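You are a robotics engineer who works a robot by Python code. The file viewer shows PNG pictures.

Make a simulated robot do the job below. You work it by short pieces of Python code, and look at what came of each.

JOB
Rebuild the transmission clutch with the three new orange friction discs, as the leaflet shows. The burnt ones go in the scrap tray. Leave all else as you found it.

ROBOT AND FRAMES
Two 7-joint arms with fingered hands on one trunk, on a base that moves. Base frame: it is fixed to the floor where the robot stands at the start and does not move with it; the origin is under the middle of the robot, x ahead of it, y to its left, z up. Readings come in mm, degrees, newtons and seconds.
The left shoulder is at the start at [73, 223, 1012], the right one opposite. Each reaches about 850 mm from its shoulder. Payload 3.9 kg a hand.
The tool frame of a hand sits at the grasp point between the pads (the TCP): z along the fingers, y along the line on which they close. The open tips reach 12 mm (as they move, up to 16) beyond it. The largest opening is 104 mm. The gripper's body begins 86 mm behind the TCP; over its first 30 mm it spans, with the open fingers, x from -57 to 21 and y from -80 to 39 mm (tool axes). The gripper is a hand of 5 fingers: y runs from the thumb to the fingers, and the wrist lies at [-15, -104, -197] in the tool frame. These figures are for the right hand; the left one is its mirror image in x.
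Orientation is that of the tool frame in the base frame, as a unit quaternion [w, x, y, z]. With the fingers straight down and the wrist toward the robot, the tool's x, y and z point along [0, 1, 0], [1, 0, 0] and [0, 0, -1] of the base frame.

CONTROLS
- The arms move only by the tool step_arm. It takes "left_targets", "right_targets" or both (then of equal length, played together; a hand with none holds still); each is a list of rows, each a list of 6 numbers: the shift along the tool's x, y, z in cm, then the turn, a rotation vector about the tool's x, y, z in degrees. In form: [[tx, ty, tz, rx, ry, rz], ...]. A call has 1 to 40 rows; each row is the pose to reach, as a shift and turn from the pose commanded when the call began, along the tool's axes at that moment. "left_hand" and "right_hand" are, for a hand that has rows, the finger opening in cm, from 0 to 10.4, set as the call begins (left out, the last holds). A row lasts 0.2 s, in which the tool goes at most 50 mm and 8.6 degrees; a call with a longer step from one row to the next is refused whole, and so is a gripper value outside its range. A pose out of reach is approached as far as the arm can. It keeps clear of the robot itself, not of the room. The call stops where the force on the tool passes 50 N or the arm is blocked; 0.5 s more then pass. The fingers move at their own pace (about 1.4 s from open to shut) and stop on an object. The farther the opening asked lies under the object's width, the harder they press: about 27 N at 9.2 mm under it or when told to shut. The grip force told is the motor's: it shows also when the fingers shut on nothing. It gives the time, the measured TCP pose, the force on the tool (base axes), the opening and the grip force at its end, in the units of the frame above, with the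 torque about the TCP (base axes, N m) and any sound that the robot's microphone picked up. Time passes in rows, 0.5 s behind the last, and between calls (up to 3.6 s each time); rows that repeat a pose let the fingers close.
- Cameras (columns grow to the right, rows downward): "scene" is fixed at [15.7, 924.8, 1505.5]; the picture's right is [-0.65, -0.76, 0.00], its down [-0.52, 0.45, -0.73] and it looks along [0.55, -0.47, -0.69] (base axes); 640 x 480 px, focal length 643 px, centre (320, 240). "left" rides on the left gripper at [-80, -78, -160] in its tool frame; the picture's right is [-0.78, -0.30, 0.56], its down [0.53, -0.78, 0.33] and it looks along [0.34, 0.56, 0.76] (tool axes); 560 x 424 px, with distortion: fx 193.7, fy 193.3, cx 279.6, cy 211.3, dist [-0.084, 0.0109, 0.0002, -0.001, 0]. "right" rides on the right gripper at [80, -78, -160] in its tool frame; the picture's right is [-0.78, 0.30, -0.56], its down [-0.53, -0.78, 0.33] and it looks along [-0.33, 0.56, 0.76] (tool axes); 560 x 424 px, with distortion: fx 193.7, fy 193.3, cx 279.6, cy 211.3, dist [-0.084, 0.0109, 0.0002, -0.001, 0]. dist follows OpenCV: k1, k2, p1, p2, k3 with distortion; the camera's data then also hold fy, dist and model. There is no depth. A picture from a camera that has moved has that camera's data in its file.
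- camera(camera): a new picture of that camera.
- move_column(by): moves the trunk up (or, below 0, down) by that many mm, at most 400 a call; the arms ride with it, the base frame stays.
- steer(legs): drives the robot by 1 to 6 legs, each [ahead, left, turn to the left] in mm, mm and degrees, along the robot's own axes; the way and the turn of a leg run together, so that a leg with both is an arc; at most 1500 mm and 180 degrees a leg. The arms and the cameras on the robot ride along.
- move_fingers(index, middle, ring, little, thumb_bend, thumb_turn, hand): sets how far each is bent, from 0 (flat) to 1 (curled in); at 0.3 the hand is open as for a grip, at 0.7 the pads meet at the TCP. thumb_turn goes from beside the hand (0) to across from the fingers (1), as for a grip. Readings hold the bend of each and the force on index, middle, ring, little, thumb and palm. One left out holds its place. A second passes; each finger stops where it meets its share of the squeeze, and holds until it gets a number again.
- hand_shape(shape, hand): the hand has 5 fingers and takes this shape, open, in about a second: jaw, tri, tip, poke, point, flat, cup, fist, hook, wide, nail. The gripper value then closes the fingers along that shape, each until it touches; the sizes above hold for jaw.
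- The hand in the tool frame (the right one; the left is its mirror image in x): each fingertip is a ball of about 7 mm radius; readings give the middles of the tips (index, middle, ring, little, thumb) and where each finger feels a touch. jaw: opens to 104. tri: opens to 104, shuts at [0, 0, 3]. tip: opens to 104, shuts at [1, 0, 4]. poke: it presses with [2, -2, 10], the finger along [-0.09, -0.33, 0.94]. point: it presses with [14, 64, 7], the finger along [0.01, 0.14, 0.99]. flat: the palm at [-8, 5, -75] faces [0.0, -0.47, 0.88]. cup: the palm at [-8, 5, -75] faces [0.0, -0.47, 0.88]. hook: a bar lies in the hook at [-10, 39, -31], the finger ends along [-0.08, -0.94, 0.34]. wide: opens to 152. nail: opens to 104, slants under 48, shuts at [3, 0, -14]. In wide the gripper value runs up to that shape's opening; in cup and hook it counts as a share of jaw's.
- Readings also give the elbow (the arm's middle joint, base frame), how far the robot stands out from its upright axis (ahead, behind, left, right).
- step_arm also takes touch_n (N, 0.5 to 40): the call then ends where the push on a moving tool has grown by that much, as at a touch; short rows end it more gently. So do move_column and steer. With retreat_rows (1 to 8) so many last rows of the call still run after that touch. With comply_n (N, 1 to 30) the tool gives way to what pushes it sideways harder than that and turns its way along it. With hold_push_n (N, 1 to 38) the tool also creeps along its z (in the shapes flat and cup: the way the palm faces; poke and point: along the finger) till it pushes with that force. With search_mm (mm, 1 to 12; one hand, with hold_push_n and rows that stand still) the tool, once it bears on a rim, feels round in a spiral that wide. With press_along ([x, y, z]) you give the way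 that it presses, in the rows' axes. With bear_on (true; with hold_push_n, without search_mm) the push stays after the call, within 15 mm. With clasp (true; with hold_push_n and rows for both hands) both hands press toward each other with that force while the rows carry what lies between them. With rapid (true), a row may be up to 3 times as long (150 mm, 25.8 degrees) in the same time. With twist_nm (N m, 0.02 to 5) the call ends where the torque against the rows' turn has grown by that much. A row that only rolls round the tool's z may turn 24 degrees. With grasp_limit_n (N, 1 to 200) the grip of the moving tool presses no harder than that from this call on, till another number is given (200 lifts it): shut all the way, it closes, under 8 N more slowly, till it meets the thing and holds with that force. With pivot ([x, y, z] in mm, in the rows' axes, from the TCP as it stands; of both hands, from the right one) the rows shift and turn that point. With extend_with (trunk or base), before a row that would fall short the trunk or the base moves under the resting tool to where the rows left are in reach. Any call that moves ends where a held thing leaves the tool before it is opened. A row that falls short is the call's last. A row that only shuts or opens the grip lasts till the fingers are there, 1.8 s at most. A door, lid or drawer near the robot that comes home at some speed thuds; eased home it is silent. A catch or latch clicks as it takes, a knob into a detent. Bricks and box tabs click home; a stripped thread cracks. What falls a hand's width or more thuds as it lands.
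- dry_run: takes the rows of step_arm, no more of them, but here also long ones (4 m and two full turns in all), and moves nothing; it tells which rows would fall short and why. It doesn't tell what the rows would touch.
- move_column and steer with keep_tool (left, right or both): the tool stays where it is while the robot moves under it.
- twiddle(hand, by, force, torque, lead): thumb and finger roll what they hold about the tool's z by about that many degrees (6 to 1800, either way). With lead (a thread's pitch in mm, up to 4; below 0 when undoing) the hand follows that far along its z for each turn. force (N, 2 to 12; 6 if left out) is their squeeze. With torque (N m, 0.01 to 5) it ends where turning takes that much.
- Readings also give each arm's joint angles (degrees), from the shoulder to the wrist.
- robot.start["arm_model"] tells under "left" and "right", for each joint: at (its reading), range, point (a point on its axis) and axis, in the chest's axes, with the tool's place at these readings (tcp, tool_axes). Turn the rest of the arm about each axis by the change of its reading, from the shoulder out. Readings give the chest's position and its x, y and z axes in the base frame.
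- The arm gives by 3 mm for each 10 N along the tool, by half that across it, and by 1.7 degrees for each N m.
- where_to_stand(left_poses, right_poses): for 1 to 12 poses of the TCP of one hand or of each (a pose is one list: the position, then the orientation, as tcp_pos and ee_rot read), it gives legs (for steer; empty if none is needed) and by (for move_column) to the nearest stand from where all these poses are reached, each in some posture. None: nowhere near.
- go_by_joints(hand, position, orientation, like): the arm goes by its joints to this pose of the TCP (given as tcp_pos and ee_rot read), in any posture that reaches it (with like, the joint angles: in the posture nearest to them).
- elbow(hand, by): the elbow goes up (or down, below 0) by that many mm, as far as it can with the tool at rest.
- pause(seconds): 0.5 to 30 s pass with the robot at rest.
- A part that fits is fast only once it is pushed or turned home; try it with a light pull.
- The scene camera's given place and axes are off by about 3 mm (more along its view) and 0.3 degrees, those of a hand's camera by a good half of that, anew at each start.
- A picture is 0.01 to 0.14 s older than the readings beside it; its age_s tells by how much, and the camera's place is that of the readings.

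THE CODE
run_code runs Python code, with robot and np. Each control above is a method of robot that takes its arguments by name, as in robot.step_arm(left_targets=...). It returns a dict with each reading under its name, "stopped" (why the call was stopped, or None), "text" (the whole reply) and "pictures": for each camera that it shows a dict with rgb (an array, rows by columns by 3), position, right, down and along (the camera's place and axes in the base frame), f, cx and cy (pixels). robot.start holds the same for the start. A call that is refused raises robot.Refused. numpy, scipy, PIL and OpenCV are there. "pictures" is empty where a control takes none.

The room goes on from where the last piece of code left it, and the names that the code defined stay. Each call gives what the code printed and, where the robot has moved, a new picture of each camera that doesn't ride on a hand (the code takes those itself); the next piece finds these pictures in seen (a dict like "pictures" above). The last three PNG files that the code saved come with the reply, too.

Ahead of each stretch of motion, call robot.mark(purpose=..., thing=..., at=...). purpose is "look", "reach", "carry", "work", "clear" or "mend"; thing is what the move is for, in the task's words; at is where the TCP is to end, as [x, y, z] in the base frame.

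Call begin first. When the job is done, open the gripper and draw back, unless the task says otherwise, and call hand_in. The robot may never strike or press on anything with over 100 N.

Request:
begin()

```text
The code runs in /workdir/runs/start0.
clock: 0.0
left_tcp_pos: [293.0, 413.2, 1050.5]
left_ee_rot: [0.001, 0.708, 0.706, -0.001]
left_contact_force: [-0.1, -0.9, -0.2]
left_moment: [0.01, 0.02, -0.01]
left_grip_width: 103.8
left_finger_force: 0.1
left_shape: jaw
left_bend: [0.3, 0.3, 0.3, 0.3, 0.3, 0.97]
left_finger forces: [0.0, 0.0, 0.0, 0.1, 0.0, 0.0]
left_fingertips: [[-6.0, 58.3, 2.5], [10.5, 58.8, 3.7], [28.3, 60.6, 0.9], [43.1, 57.0, -19.1], [0.2, -58.8, 2.7]]
left_joint angles: [-0.8, 84.0, 78.7, 124.3, 103.4, -115.2, 31.6]
left_elbow: [73.2, 550.5, 997.5]
right_tcp_pos: [499.9, 1.7, 995.8]
right_ee_rot: [0.001, 0.707, 0.707, -0.001]
right_contact_force: [0.4, -0.2, 0.3]
right_moment: [0.0, 0.0, -0.02]
right_grip_width: 103.8
right_finger_force: 0.1
right_shape: jaw
right_bend: [0.3, 0.3, 0.3, 0.3, 0.3, 0.97]
right_finger forces: [0.1, 0.0, 0.0, 0.0, 0.0, 0.0]
right_fingertips: [[5.9, 57.2, 3.1], [-10.7, 58.9, 3.7], [-28.3, 59.6, -0.3], [-42.2, 56.9, -18.9], [0.1, -59.1, 2.6]]
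right_joint angles: [110.0, 14.7, -64.3, 103.2, -115.8, 111.5, -103.1]
right_elbow: [393.5, -290.2, 1062.9]
trunk travel left (down, up): [-142.0, 250.0]
robot x, y, heading: [2.9, 1.4, -0.1]
stands out: [576.0, 435.0, 618.0, 353.0]
chest position: [35.3, 2.2, 1020.4]
chest axes: [[0.9753, -0.0004, -0.2207], [0.0, 1.0, -0.0019], [0.2207, 0.0019, 0.9753]]
at 0 s; pictures: scene
```

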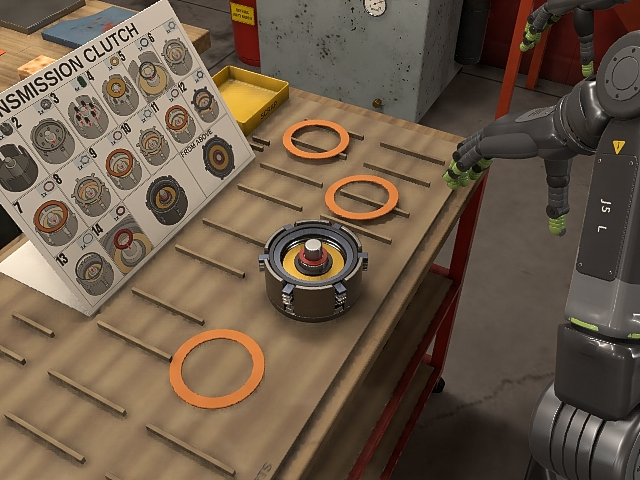

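```python
from PIL import Image
import cv2, json
print(robot.start.keys())
def save(name,rgb,scale=1,box=None):
    im=Image.fromarray(np.asarray(rgb).astype(np.uint8))
    if box: im=im.crop(box)
    if scale!=1: im=im.resize((int(im.width*scale),int(im.height*scale)),Image.LANCZOS)
    im.save(name)
P={}
for c in ['scene','left','right']:
    r=robot.camera(camera=c)
    P[c]=r['pictures'][c]
    print(r['text'])
    print({k:v for k,v in P[c].items() if k!='rgb'})
save('leaf.png',P['scene']['rgb'],4,(0,0,270,320))
save('l.png',P['left']['rgb'],2)
save('r.png',P['right']['rgb'],2)
print(robot.start['arm_model'])
```

```text
dict_keys(['stopped', 'text', 'clock', 'left_tcp_pos', 'left_ee_rot', 'left_contact_force', 'left_moment', 'left_grip_width', 'left_finger_force', 'left_shape', 'left_bend', 'left_finger forces', 'left_fingertips', 'left_joint angles', 'left_elbow', 'right_tcp_pos', 'right_ee_rot', 'right_contact_force', 'right_moment', 'right_grip_width', 'right_finger_force', 'right_shape', 'right_bend', 'right_finger forces', 'right_fingertips', 'right_joint angles', 'right_elbow', 'trunk travel left (down, up)', 'robot x, y, heading', 'stands out', 'chest position', 'chest axes', 'pictures', 'arm_model'])
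taken
{'position': array([  15.7,  924.8, 1505.5]), 'right': array([-0.652 , -0.7582,  0.    ]), 'down': array([-0.522 ,  0.4489, -0.7253]), 'along': array([ 0.5499, -0.4729, -0.6884]), 'f': 642.9, 'cx': 320.0, 'cy': 240.0, 'age_s': 0.096}
taken
{'position': array([ 215.6,  331.7, 1210.4]), 'right': array([-0.2975, -0.776 , -0.5562]), 'down': array([-0.776 ,  0.5359, -0.3326]), 'along': array([ 0.5562,  0.3326, -0.7616]), 'f': 193.7, 'cx': 279.6, 'cy': 211.3, 'fy': 193.3, 'dist': array([-0.084 ,  0.0109,  0.0002, -0.001 ,  0.    ]), 'model': 'radial', 'age_s': 0.088}
taken
{'position': array([ 422.6,   80. , 1155. ]), 'right': array([ 0.2973, -0.775 ,  0.5576]), 'down': array([-0.7775, -0.5356, -0.3298]), 'along': array([ 0.5543, -0.3354, -0.7618]), 'f': 193.7, 'cx': 279.6, 'cy': 211.3, 'fy': 193.3, 'dist': array([-0.084 ,  0.0109,  0.0002, -0.001 ,  0.    ]), 'model': 'radial', 'age_s': 0.105}
{'left': {'at': [-0.77, 83.97, 78.67, 124.33, 103.37, -115.17, 31.62], 'range': [[-66.0, 170.0], [-23.0, 147.0], [-147.0, 147.0], [2.0, 144.0], [-164.0, 164.0], [-115.0, 115.0], [-172.0, 172.0]], 'point': [[38.5, 151.6, 0.7], [38.5, 221.1, 0.8], [38.3, 318.8, -9.3], [42.1, 549.0, -13.5], [61.1, 520.4, 79.1], [96.7, 422.2, 256.3], [138.7, 422.3, 220.7]], 'axis': [[0.0004, -1.0, -0.0019], [0.9999, 0.0004, -0.0121], [0.0017, -0.9947, 0.1032], [0.9781, -0.0198, -0.2073], [-0.1729, 0.4773, -0.8616], [-0.339, -0.8501, -0.4029], [-0.7634, -0.0017, 0.6459]], 'slides': [False, False, False, False, False, False, False], 'tcp': [242.1, 407.7, 86.9], 'tool_axes': [[0.0004, 1.0, 0.0031], [0.9753, -0.0011, 0.2209], [0.2209, 0.003, -0.9753]]}, 'right': {'at': [110.04, 14.71, -64.25, 103.18, -115.8, 111.46, -103.08], 'range': [[-66.0, 170.0], [-23.0, 147.0], [-147.0, 147.0], [2.0, 144.0], [-164.0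, 164.0], [-115.0, 115.0], [-172.0, 172.0]], 'point': [[38.6, -155.5, 0.1], [38.7, -225.0, 0.0], [127.9, -250.0, 32.6], [337.5, -290.9, 118.5], [341.6, -204.2, 165.9], [312.0, -18.1, 248.1], [354.0, -17.9, 212.5]], 'axis': [[0.0004, -1.0, -0.0019], [0.3439, 0.0019, -0.939], [0.9083, -0.2542, 0.3321], [-0.4131, -0.4218, 0.8071], [-0.1437, 0.9053, 0.3996], [-0.6298, 0.2278, -0.7426], [0.763, 0.0024, -0.6463]], 'slides': [False, False, False, False, False, False, False], 'tcp': [457.4, -2.5, 78.8], 'tool_axes': [[-0.0008, 1.0, 0.0028], [0.9754, 0.0002, 0.2204], [0.2204, 0.0029, -0.9754]]}}
at 0 s; pictures: leaf.png, l.png, r.png
```

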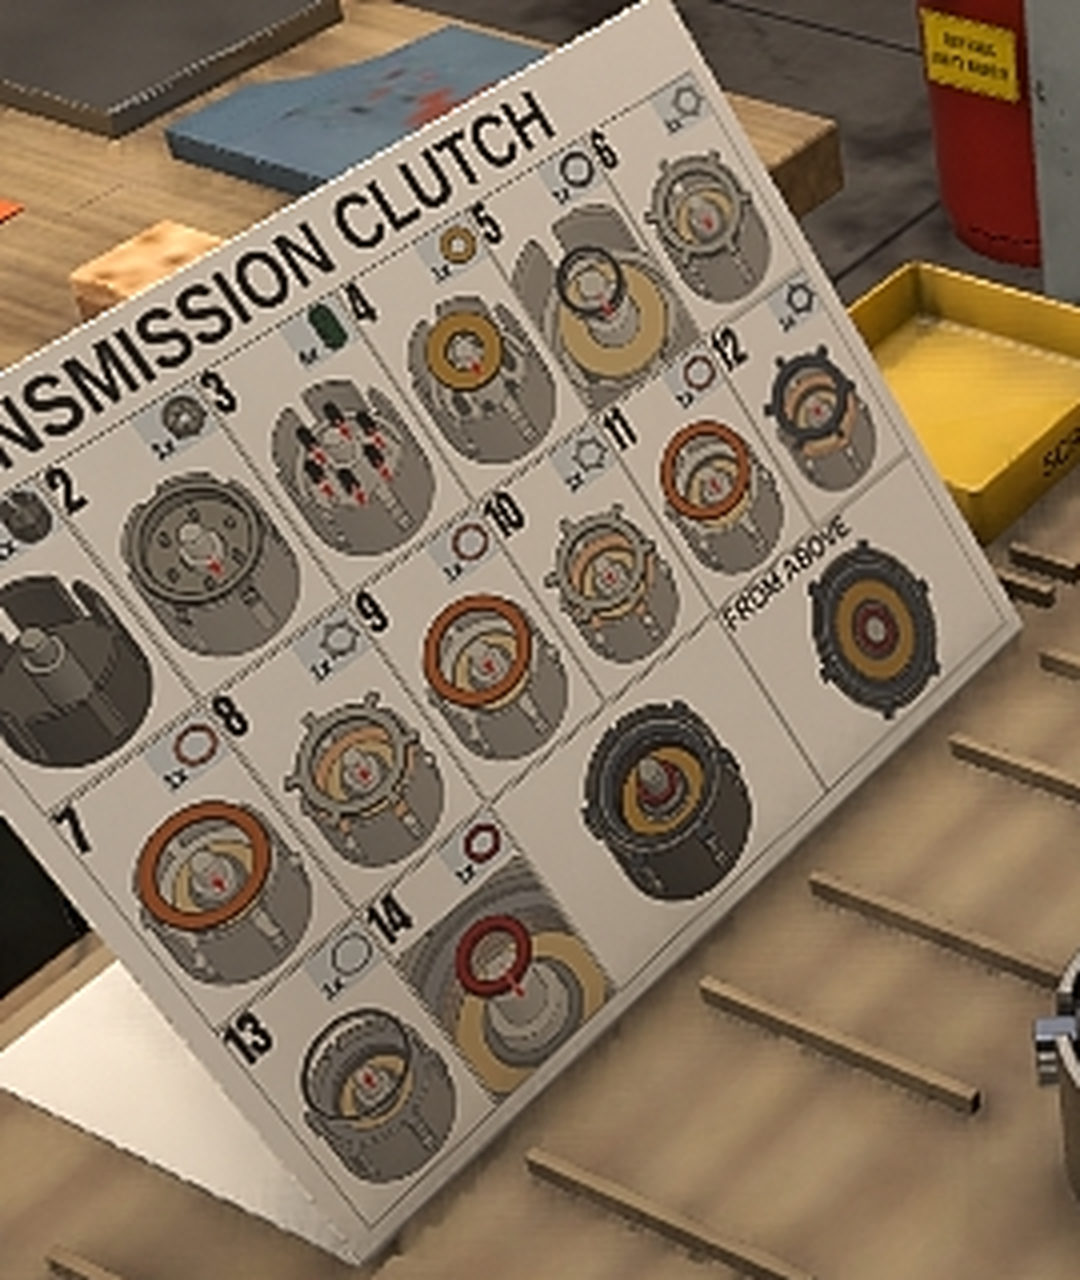

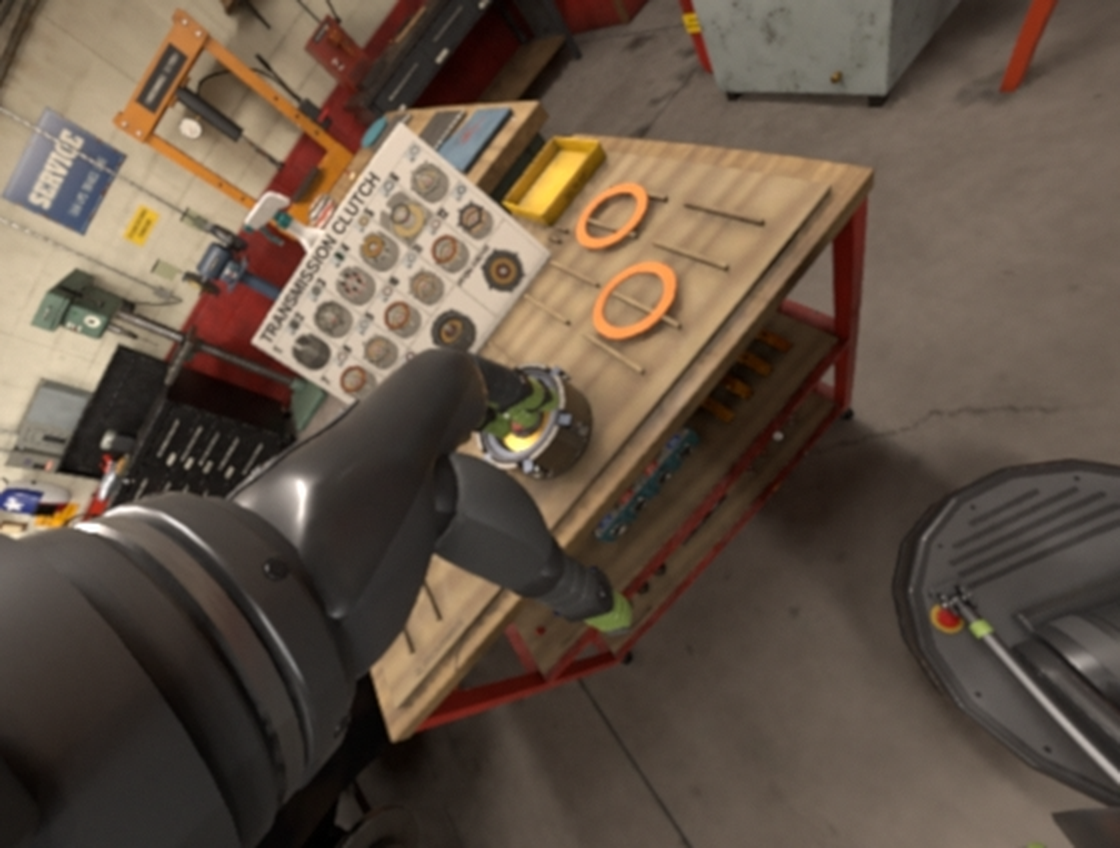

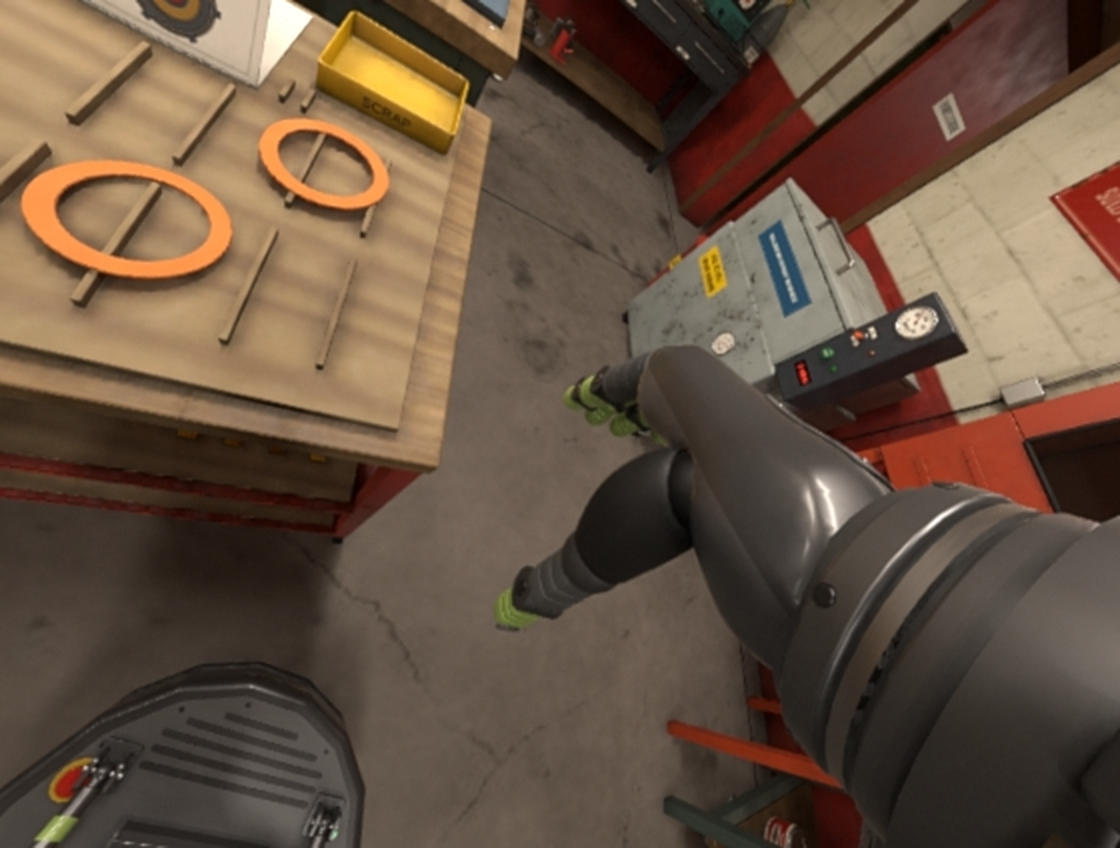

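```python
def avg(c,n=8):
    ims=[];p=None
    for i in range(n):
        p=robot.camera(camera=c)['pictures'][c]; ims.append(p['rgb'].astype(float))
    p=dict(p); p['rgb']=np.clip(np.mean(ims,0),0,255).round().astype(np.uint8); p['std']=np.std(ims,0).mean()
    return p
S0=avg('scene',12); print(S0['std'])
save('c.png',S0['rgb'],8,(250,205,380,330))
save('leaf1.png',S0['rgb'],7,(20,160,200,320))
save('leaf2.png',S0['rgb'],7,(90,10,265,200))
```

```text
0.720247108879025
at 0 s; pictures: c.png, leaf1.png, leaf2.png
```

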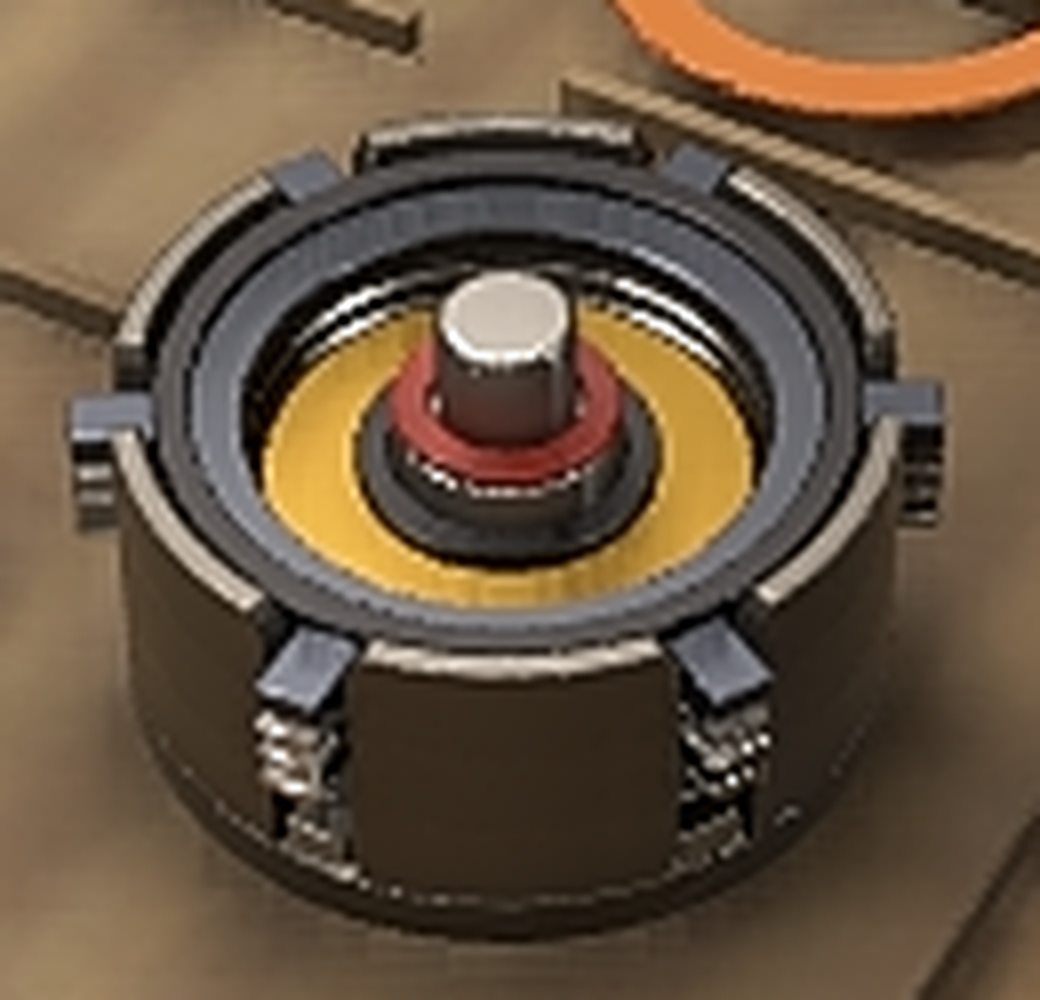

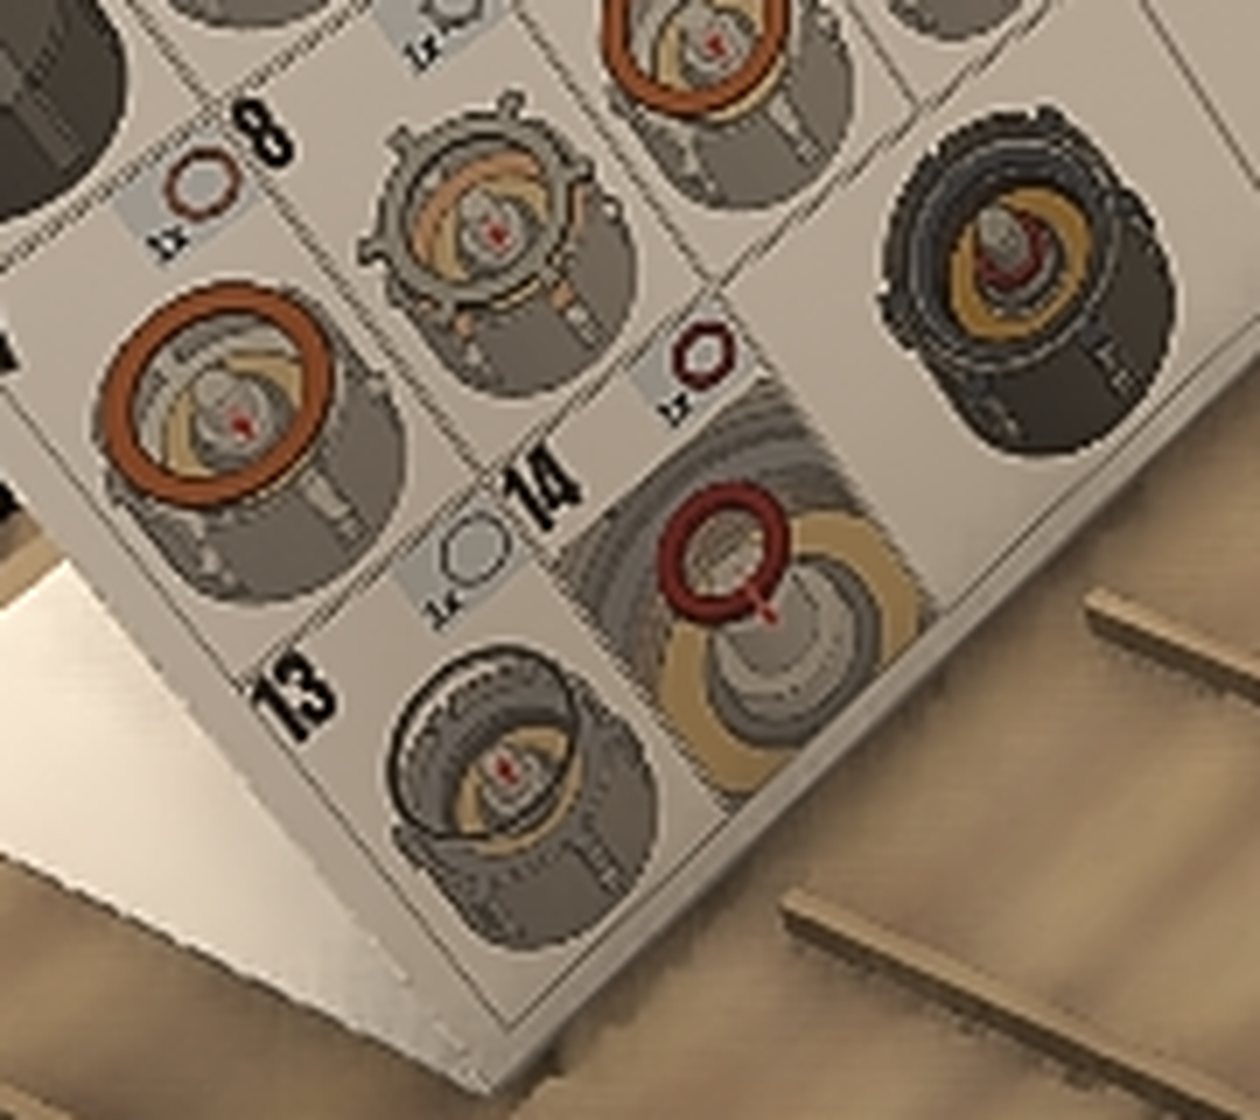

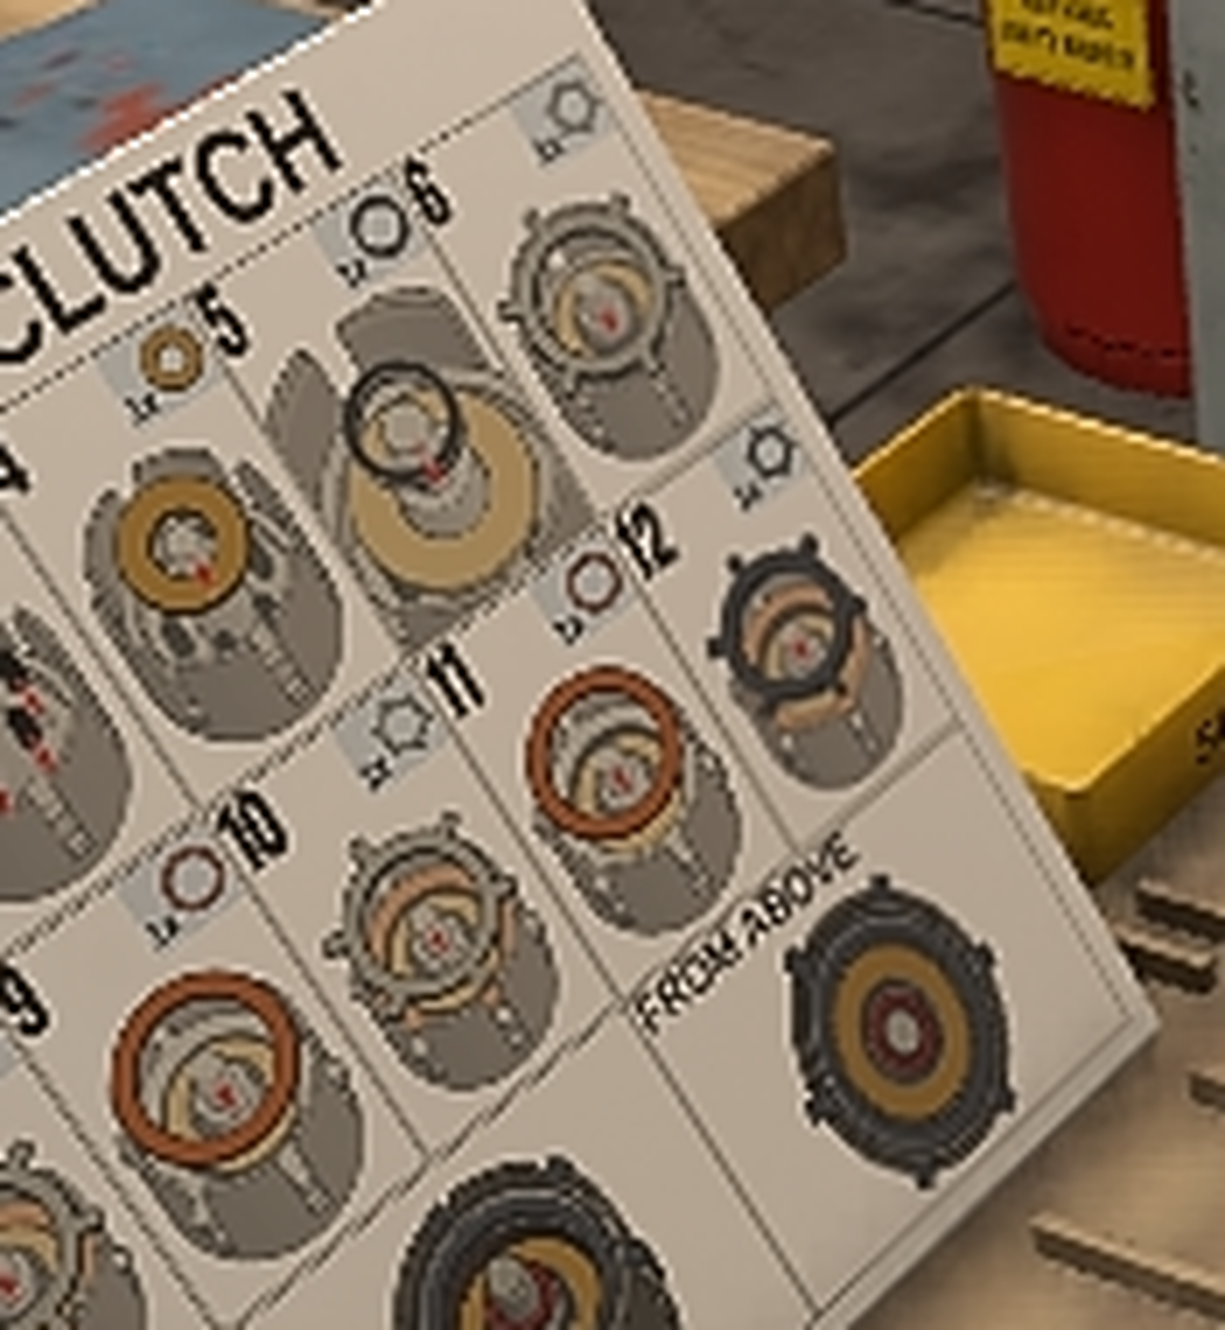

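```python
from scipy.spatial.transform import Rotation as Rot
from scipy.optimize import least_squares
L0=avg('left',10); R0=avg('right',10)
def camK(p):
    K=np.array([[p['f'],0,p['cx']],[0,p.get('fy',p['f']),p['cy']],[0,0,1.]])
    d=np.array(p.get('dist',np.zeros(5)),float)
    return K,d
def camR(p): return np.array([p['right'],p['down'],p['along']],float)
def proj(p,X):
    X=np.atleast_2d(np.array(X,float)); c=(X-p['position'])@camR(p).T
    K,d=camK(p); x=c[:,0]/c[:,2]; y=c[:,1]/c[:,2]; r2=x*x+y*y
    k=1+d[0]*r2+d[1]*r2**2+d[4]*r2**3
    xd=x*k+2*d[2]*x*y+d[3]*(r2+2*x*x); yd=y*k+d[2]*(r2+2*y*y)+2*d[3]*x*y
    return np.c_[K[0,0]*xd+K[0,2],K[1,1]*yd+K[1,2]]
def rays(p,uv):
    uv=np.atleast_2d(np.array(uv,float)); K,d=camK(p)
    n=cv2.undistortPointsIter(uv.reshape(-1,1,2),K,d,None,None,(cv2.TERM_CRITERIA_COUNT|cv2.TERM_CRITERIA_EPS,100,1e-9)).reshape(-1,2)
    v=np.c_[n,np.ones(len(n))]@camR(p)
    return v/np.linalg.norm(v,axis=1)[:,None]
def onz(p,uv,z):
    v=rays(p,uv); t=(z-p['position'][2])/v[:,2]
    return p['position']+v*t[:,None]
def tri(obs):
    A=np.zeros((3,3));b=np.zeros(3)
    for p,uv in obs:
        v=rays(p,uv)[0]; M=np.eye(3)-np.outer(v,v); A+=M; b+=M@p['position']
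    X=np.linalg.solve(A,b)
    return X,[np.round(proj(p,X)[0]-uv,2) for p,uv in obs]
def orange_edges(p,box):
    im=p['rgb'].astype(float); s=4
    x0,y0,x1,y1=box
    c=cv2.resize(im[y0:y1,x0:x1],None,fx=s,fy=s,interpolation=cv2.INTER_CUBIC)
    f=(c[...,0]-c[...,1])
    thr=(np.percentile(f,92)+np.percentile(f,30))/2
    m=(f>thr).astype(np.uint8)
    cs,h=cv2.findContours(m,cv2.RETR_LIST,cv2.CHAIN_APPROX_NONE)
    cs=sorted(cs,key=lambda c:-cv2.contourArea(c))[:2]
    return [ (c[:,0,:]+0.5)/s-0.5+[x0,y0] for c in cs]
def fitc(P2):
    A=np.c_[2*P2,np.ones(len(P2))]; s=np.linalg.lstsq(A,(P2**2).sum(1),rcond=None)[0]
    r=np.sqrt(s[2]+s[0]**2+s[1]**2); return s[:2],r,np.std(np.linalg.norm(P2-s[:2],axis=1)-r)
E={('A','s'):orange_edges(S0,(275,112,356,166)),('B','s'):orange_edges(S0,(318,168,405,226)),('C','s'):orange_edges(S0,(162,322,272,415)),
('A','l'):orange_edges(L0,(283,87,329,128)),('B','l'):orange_edges(L0,(292,127,343,173)),
('A','r'):orange_edges(R0,(125,55,199,109)),('B','r'):orange_edges(R0,(5,75,120,143))}
cams={'s':S0,'l':L0,'r':R0}
for z in [740,760,780,800]:
    print(z)
    for k,e in E.items():
        print(k,[ (np.round(c,1),round(r,1),round(s,2)) for c,r,s in [fitc(onz(cams[k[1]],q,z)[:,:2]) for q in e]])
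```

```text
740
('A', 's') [(array([866.8, 205.4]), np.float64(69.9), np.float64(0.63)), (array([866.5, 205.6]), np.float64(51.8), np.float64(0.34))]
('B', 's') [(array([667.9, 262.5]), np.float64(66.5), np.float64(2.6)), (array([667.9, 262.8]), np.float64(49.6), np.float64(1.95))]
('C', 's') [(array([524.5, 682.3]), np.float64(67.9), np.float64(0.26)), (array([524.5, 682.5]), np.float64(51.3), np.float64(0.24))]
('A', 'l') [(array([900. , 283.3]), np.float64(78.0), np.float64(0.94)), (array([899. , 282.8]), np.float64(53.4), np.float64(0.57))]
('B', 'l') [(array([682.5, 338.8]), np.float64(71.8), np.float64(2.08)), (array([682.5, 339.1]), np.float64(51.5), np.float64(1.77))]
('A', 'r') [(array([859.9, 339.4]), np.float64(76.8), np.float64(0.47)), (array([859.2, 339.4]), np.float64(56.5), np.float64(0.39))]
('B', 'r') [(array([641.8, 393.1]), np.float64(72.6), np.float64(2.22)), (array([642.4, 393.1]), np.float64(54.3), np.float64(1.72))]
760
('A', 's') [(array([844.6, 224.2]), np.float64(68.0), np.float64(0.61)), (array([844.3, 224.3]), np.float64(50.5), np.float64(0.33))]
('B', 's') [(array([650.8, 279.8]), np.float64(64.8), np.float64(2.53)), (array([650.9, 280.1]), np.float64(48.3), np.float64(1.9))]
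('C', 's') [(array([511.2, 688.6]), np.float64(66.2), np.float64(0.26)), (array([511.2, 688.8]), np.float64(49.9), np.float64(0.23))]
('A', 'l') [(array([870.9, 285.4]), np.float64(74.6), np.float64(0.9)), (array([870. , 284.9]), np.float64(51.1), np.float64(0.55))]
('B', 'l') [(array([662.6, 338.5]), np.float64(68.7), np.float64(1.99)), (array([662.7, 338.8]), np.float64(49.3), np.float64(1.69))]
('A', 'r') [(array([838.8, 326.9]), np.float64(73.1), np.float64(0.45)), (array([838.2, 326.9]), np.float64(53.8), np.float64(0.37))]
('B', 'r') [(array([631.2, 378. ]), np.float64(69.1), np.float64(2.12)), (array([631.8, 378. ]), np.float64(51.7), np.float64(1.64))]
780
('A', 's') [(array([822.4, 243. ]), np.float64(66.2), np.float64(0.6)), (array([822.1, 243.1]), np.float64(49.1), np.float64(0.33))]
('B', 's') [(array([633.8, 297.1]), np.float64(63.0), np.float64(2.46)), (array([633.9, 297.4]), np.float64(47.0), np.float64(1.85))]
('C', 's') [(array([497.9, 695. ]), np.float64(64.4), np.float64(0.25)), (array([497.9, 695.1]), np.float64(48.6), np.float64(0.22))]
('A', 'l') [(array([841.8, 287.4]), np.float64(71.3), np.float64(0.86)), (array([840.9, 287. ]), np.float64(48.8), np.float64(0.52))]
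('B', 'l') [(array([642.8, 338.2]), np.float64(65.7), np.float64(1.9)), (array([642.8, 338.5]), np.float64(47.1), np.float64(1.62))]
('A', 'r') [(array([817.7, 314.4]), np.float64(69.4), np.float64(0.42)), (array([817.1, 314.4]), np.float64(51.0), np.float64(0.35))]
('B', 'r') [(array([620.6, 362.9]), np.float64(65.6), np.float64(2.01)), (array([621.2, 362.9]), np.float64(49.1), np.float64(1.55))]
800
('A', 's') [(array([800.1, 261.7]), np.float64(64.4), np.float64(0.58)), (array([799.9, 261.9]), np.float64(47.7), np.float64(0.32))]
('B', 's') [(array([616.7, 314.4]), np.float64(61.3), np.float64(2.39)), (array([616.8, 314.7]), np.float64(45.7), np.float64(1.8))]
('C', 's') [(array([484.6, 701.3]), np.float64(62.6), np.float64(0.24)), (array([484.6, 701.5]), np.float64(47.2), np.float64(0.22))]
('A', 'l') [(array([812.7, 289.5]), np.float64(68.0), np.float64(0.82)), (array([811.8, 289.1]), np.float64(46.6), np.float64(0.5))]
('B', 'l') [(array([622.9, 337.9]), np.float64(62.6), np.float64(1.81)), (array([623. , 338.2]), np.float64(44.9), np.float64(1.54))]
('A', 'r') [(array([796.7, 301.9]), np.float64(65.7), np.float64(0.4)), (array([796.1, 301.9]), np.float64(48.3), np.float64(0.33))]
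('B', 'r') [(array([610.1, 347.8]), np.float64(62.1), np.float64(1.9)), (array([610.6, 347.8]), np.float64(46.5), np.float64(1.47))]
at 0 s; pictures: none, as the robot has not moved
```

```python
def circ_res(par,obs):
    c=par[:3]; n=np.array([par[3],par[4],1.]); n/=np.linalg.norm(n); out=[]
    for p,uv,ri in obs:
        v=rays(p,uv); t=((c-p['position'])@n)/(v@n); X=p['position']+v*t[:,None]
        out.append(np.linalg.norm(X-c,axis=1)-par[5+ri])
    return np.concatenate(out)
for nm,c0 in [('A',[775,285,820]),('B',[600,335,820])]:
    obs=[(cams[k],E[(nm,k)][i][::3],i) for k in 'slr' for i in (0,1)]
    s=least_squares(circ_res,c0+[0,0,62,47],args=(obs,))
    print(nm,np.round(s.x,3),np.std(s.fun))
    obs=[(cams[k],E[(nm,k)][i][::3],i) for k in 'sr' for i in (0,1)]
    s=least_squares(circ_res,c0+[0,0,62,47],args=(obs,))
    print(nm,np.round(s.x,3),np.std(s.fun))
save('a.png',S0['rgb'],5,(220,60,470,260))
save('b.png',R0['rgb'],5,(0,0,250,200))
save('c.png',S0['rgb'],4,(0,260,300,480))
```

```text
A [ 7.70613e+02  2.87290e+02  8.26321e+02 -1.50000e-02  8.00000e-03
  6.12770e+01  4.45310e+01] 2.527337285704862
A [ 7.70379e+02  2.85840e+02  8.25684e+02 -5.00000e-03  1.30000e-02
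  6.12400e+01  4.52560e+01] 0.8861210270307472
B [6.00555e+02 3.33488e+02 8.20552e+02 7.70000e-02 2.10000e-02 6.10920e+01
 4.52480e+01] 1.972709490730891
B [6.00039e+02 3.32450e+02 8.20387e+02 8.40000e-02 2.50000e-02 6.10850e+01
 4.56120e+01] 0.38999276070614636
at 0 s; pictures: a.png, b.png, c.png
```

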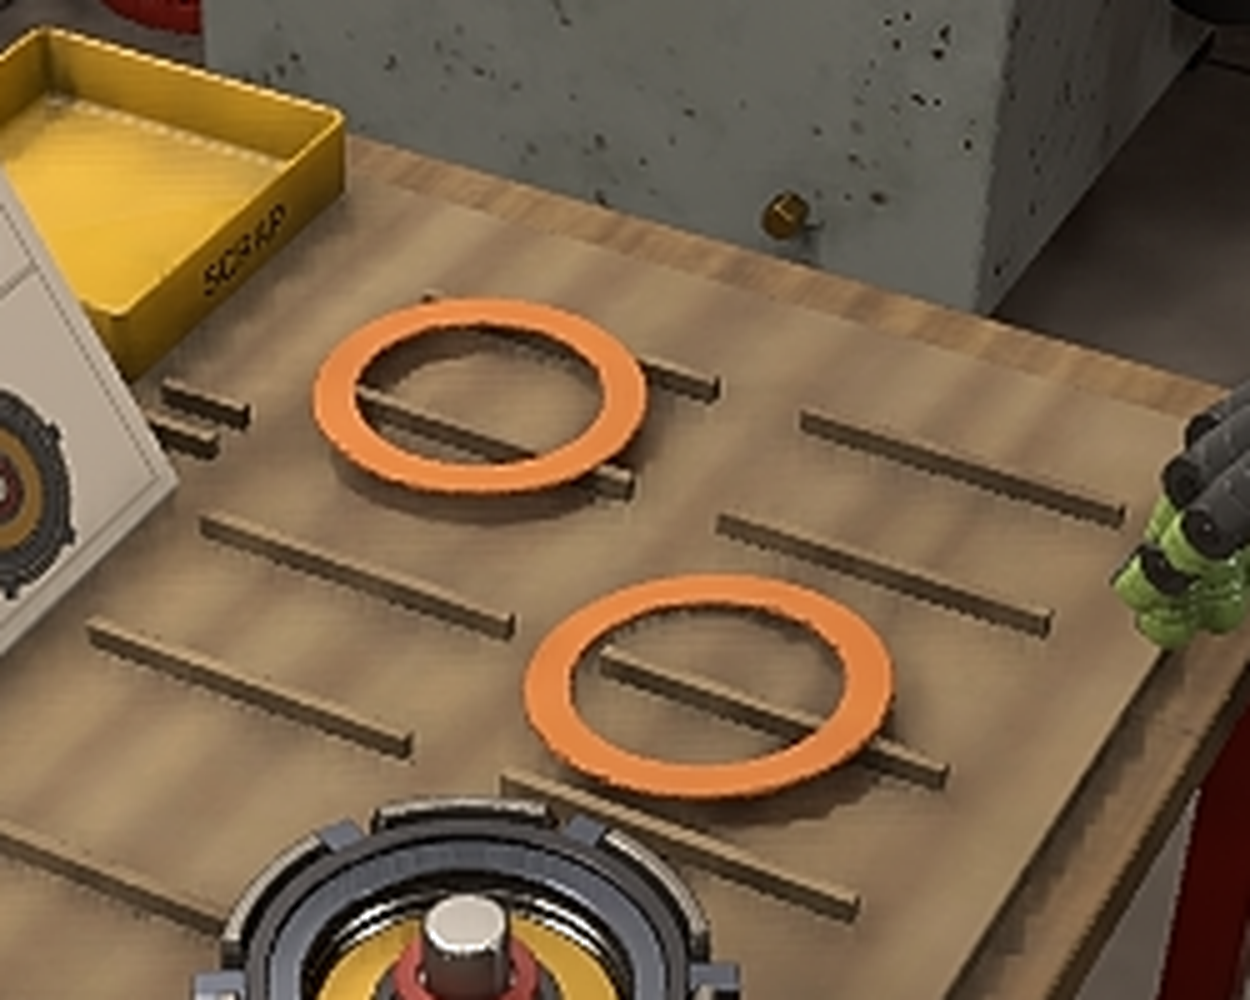

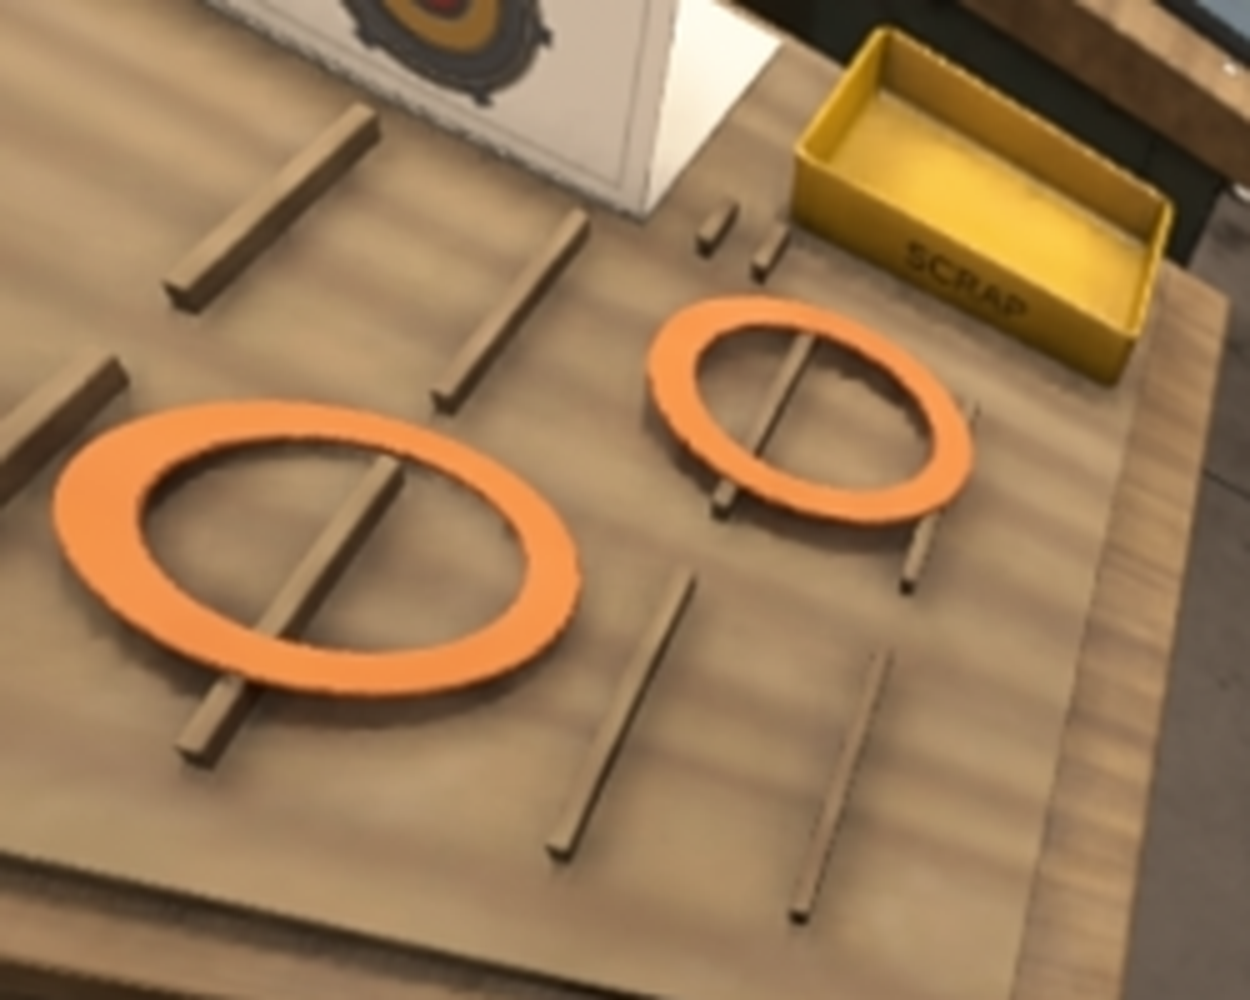

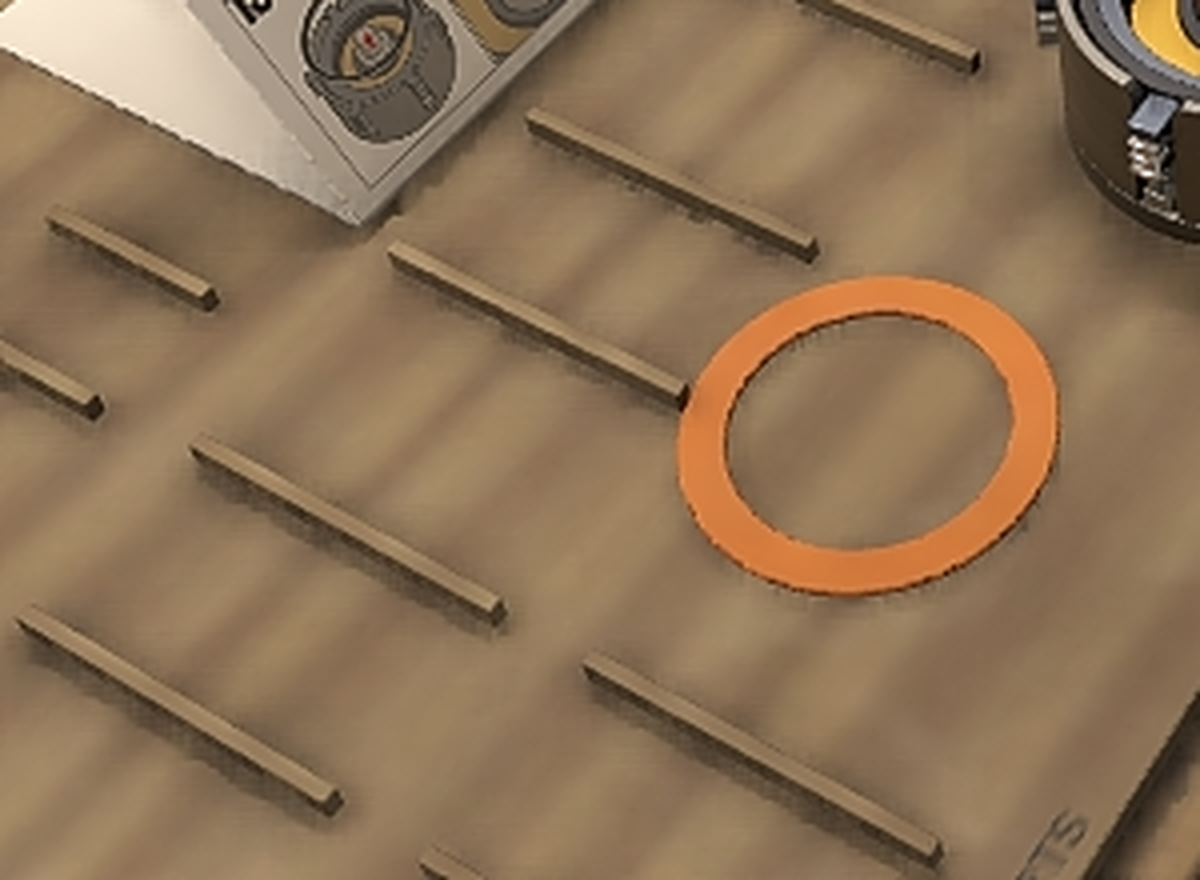

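```python
from PIL import ImageDraw
def ortho(p,z,xr,yr,s=1.5,grid=50,name=None):
    # picture: up = +x, left = +y
    H=int((xr[1]-xr[0])*s);W=int((yr[1]-yr[0])*s)
    xx=xr[1]-(np.arange(H)+.5)/s; yy=yr[1]-(np.arange(W)+.5)/s
    X,Y=np.meshgrid(xx,yy,indexing='ij')
    Pn=np.c_[X.ravel(),Y.ravel(),np.full(X.size,z)]
    uv=proj(p,Pn); dep=(Pn-p['position'])@np.array(p['along']); uv[dep<20]=-1e3
    c=(Pn-p['position'])@camR(p).T; uv[(c[:,0]**2+c[:,1]**2)>6*c[:,2]**2]=-1e3
    uv=uv.reshape(H,W,2).astype(np.float32)
    im=cv2.remap(p['rgb'],uv[...,0],uv[...,1],cv2.INTER_CUBIC)
    im=Image.fromarray(im); d=ImageDraw.Draw(im,'RGBA')
    if grid:
        for x in np.arange(np.ceil(xr[0]/grid)*grid,xr[1],grid):
            r=(xr[1]-x)*s; d.line([(0,r),(W,r)],fill=(0,255,255,60)); d.text((2,r),str(int(x)),fill=(255,255,255,255))
        for y in np.arange(np.ceil(yr[0]/grid)*grid,yr[1],grid):
            c=(yr[1]-y)*s; d.line([(c,0),(c,H)],fill=(0,255,255,60)); d.text((c+2,2),str(int(y)),fill=(255,255,255,255))
    if name: im.save(name)
    return im
ortho(S0,822,(250,1100),(50,1050),1.3,name='a.png');
ortho(R0,822,(350,1100),(50,750),1.3,name='b.png');
ortho(L0,822,(250,1100),(50,1050),1.3,name='c.png');
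for z in [812,815,818]:
    print(z,[ (np.round(c,1),round(r,2),round(s,2)) for c,r,s in [fitc(onz(S0,q,z)[:,:2]) for q in E[('C','s')]]])
```

```text
812 [(array([476.6, 705.1]), np.float64(61.55), np.float64(0.24)), (array([476.6, 705.3]), np.float64(46.44), np.float64(0.21))]
815 [(array([474.6, 706.1]), np.float64(61.29), np.float64(0.24)), (array([474.6, 706.2]), np.float64(46.24), np.float64(0.21))]
818 [(array([472.6, 707. ]), np.float64(61.02), np.float64(0.24)), (array([472.6, 707.2]), np.float64(46.04), np.float64(0.21))]
at 0 s; pictures: a.png, b.png, c.png
```

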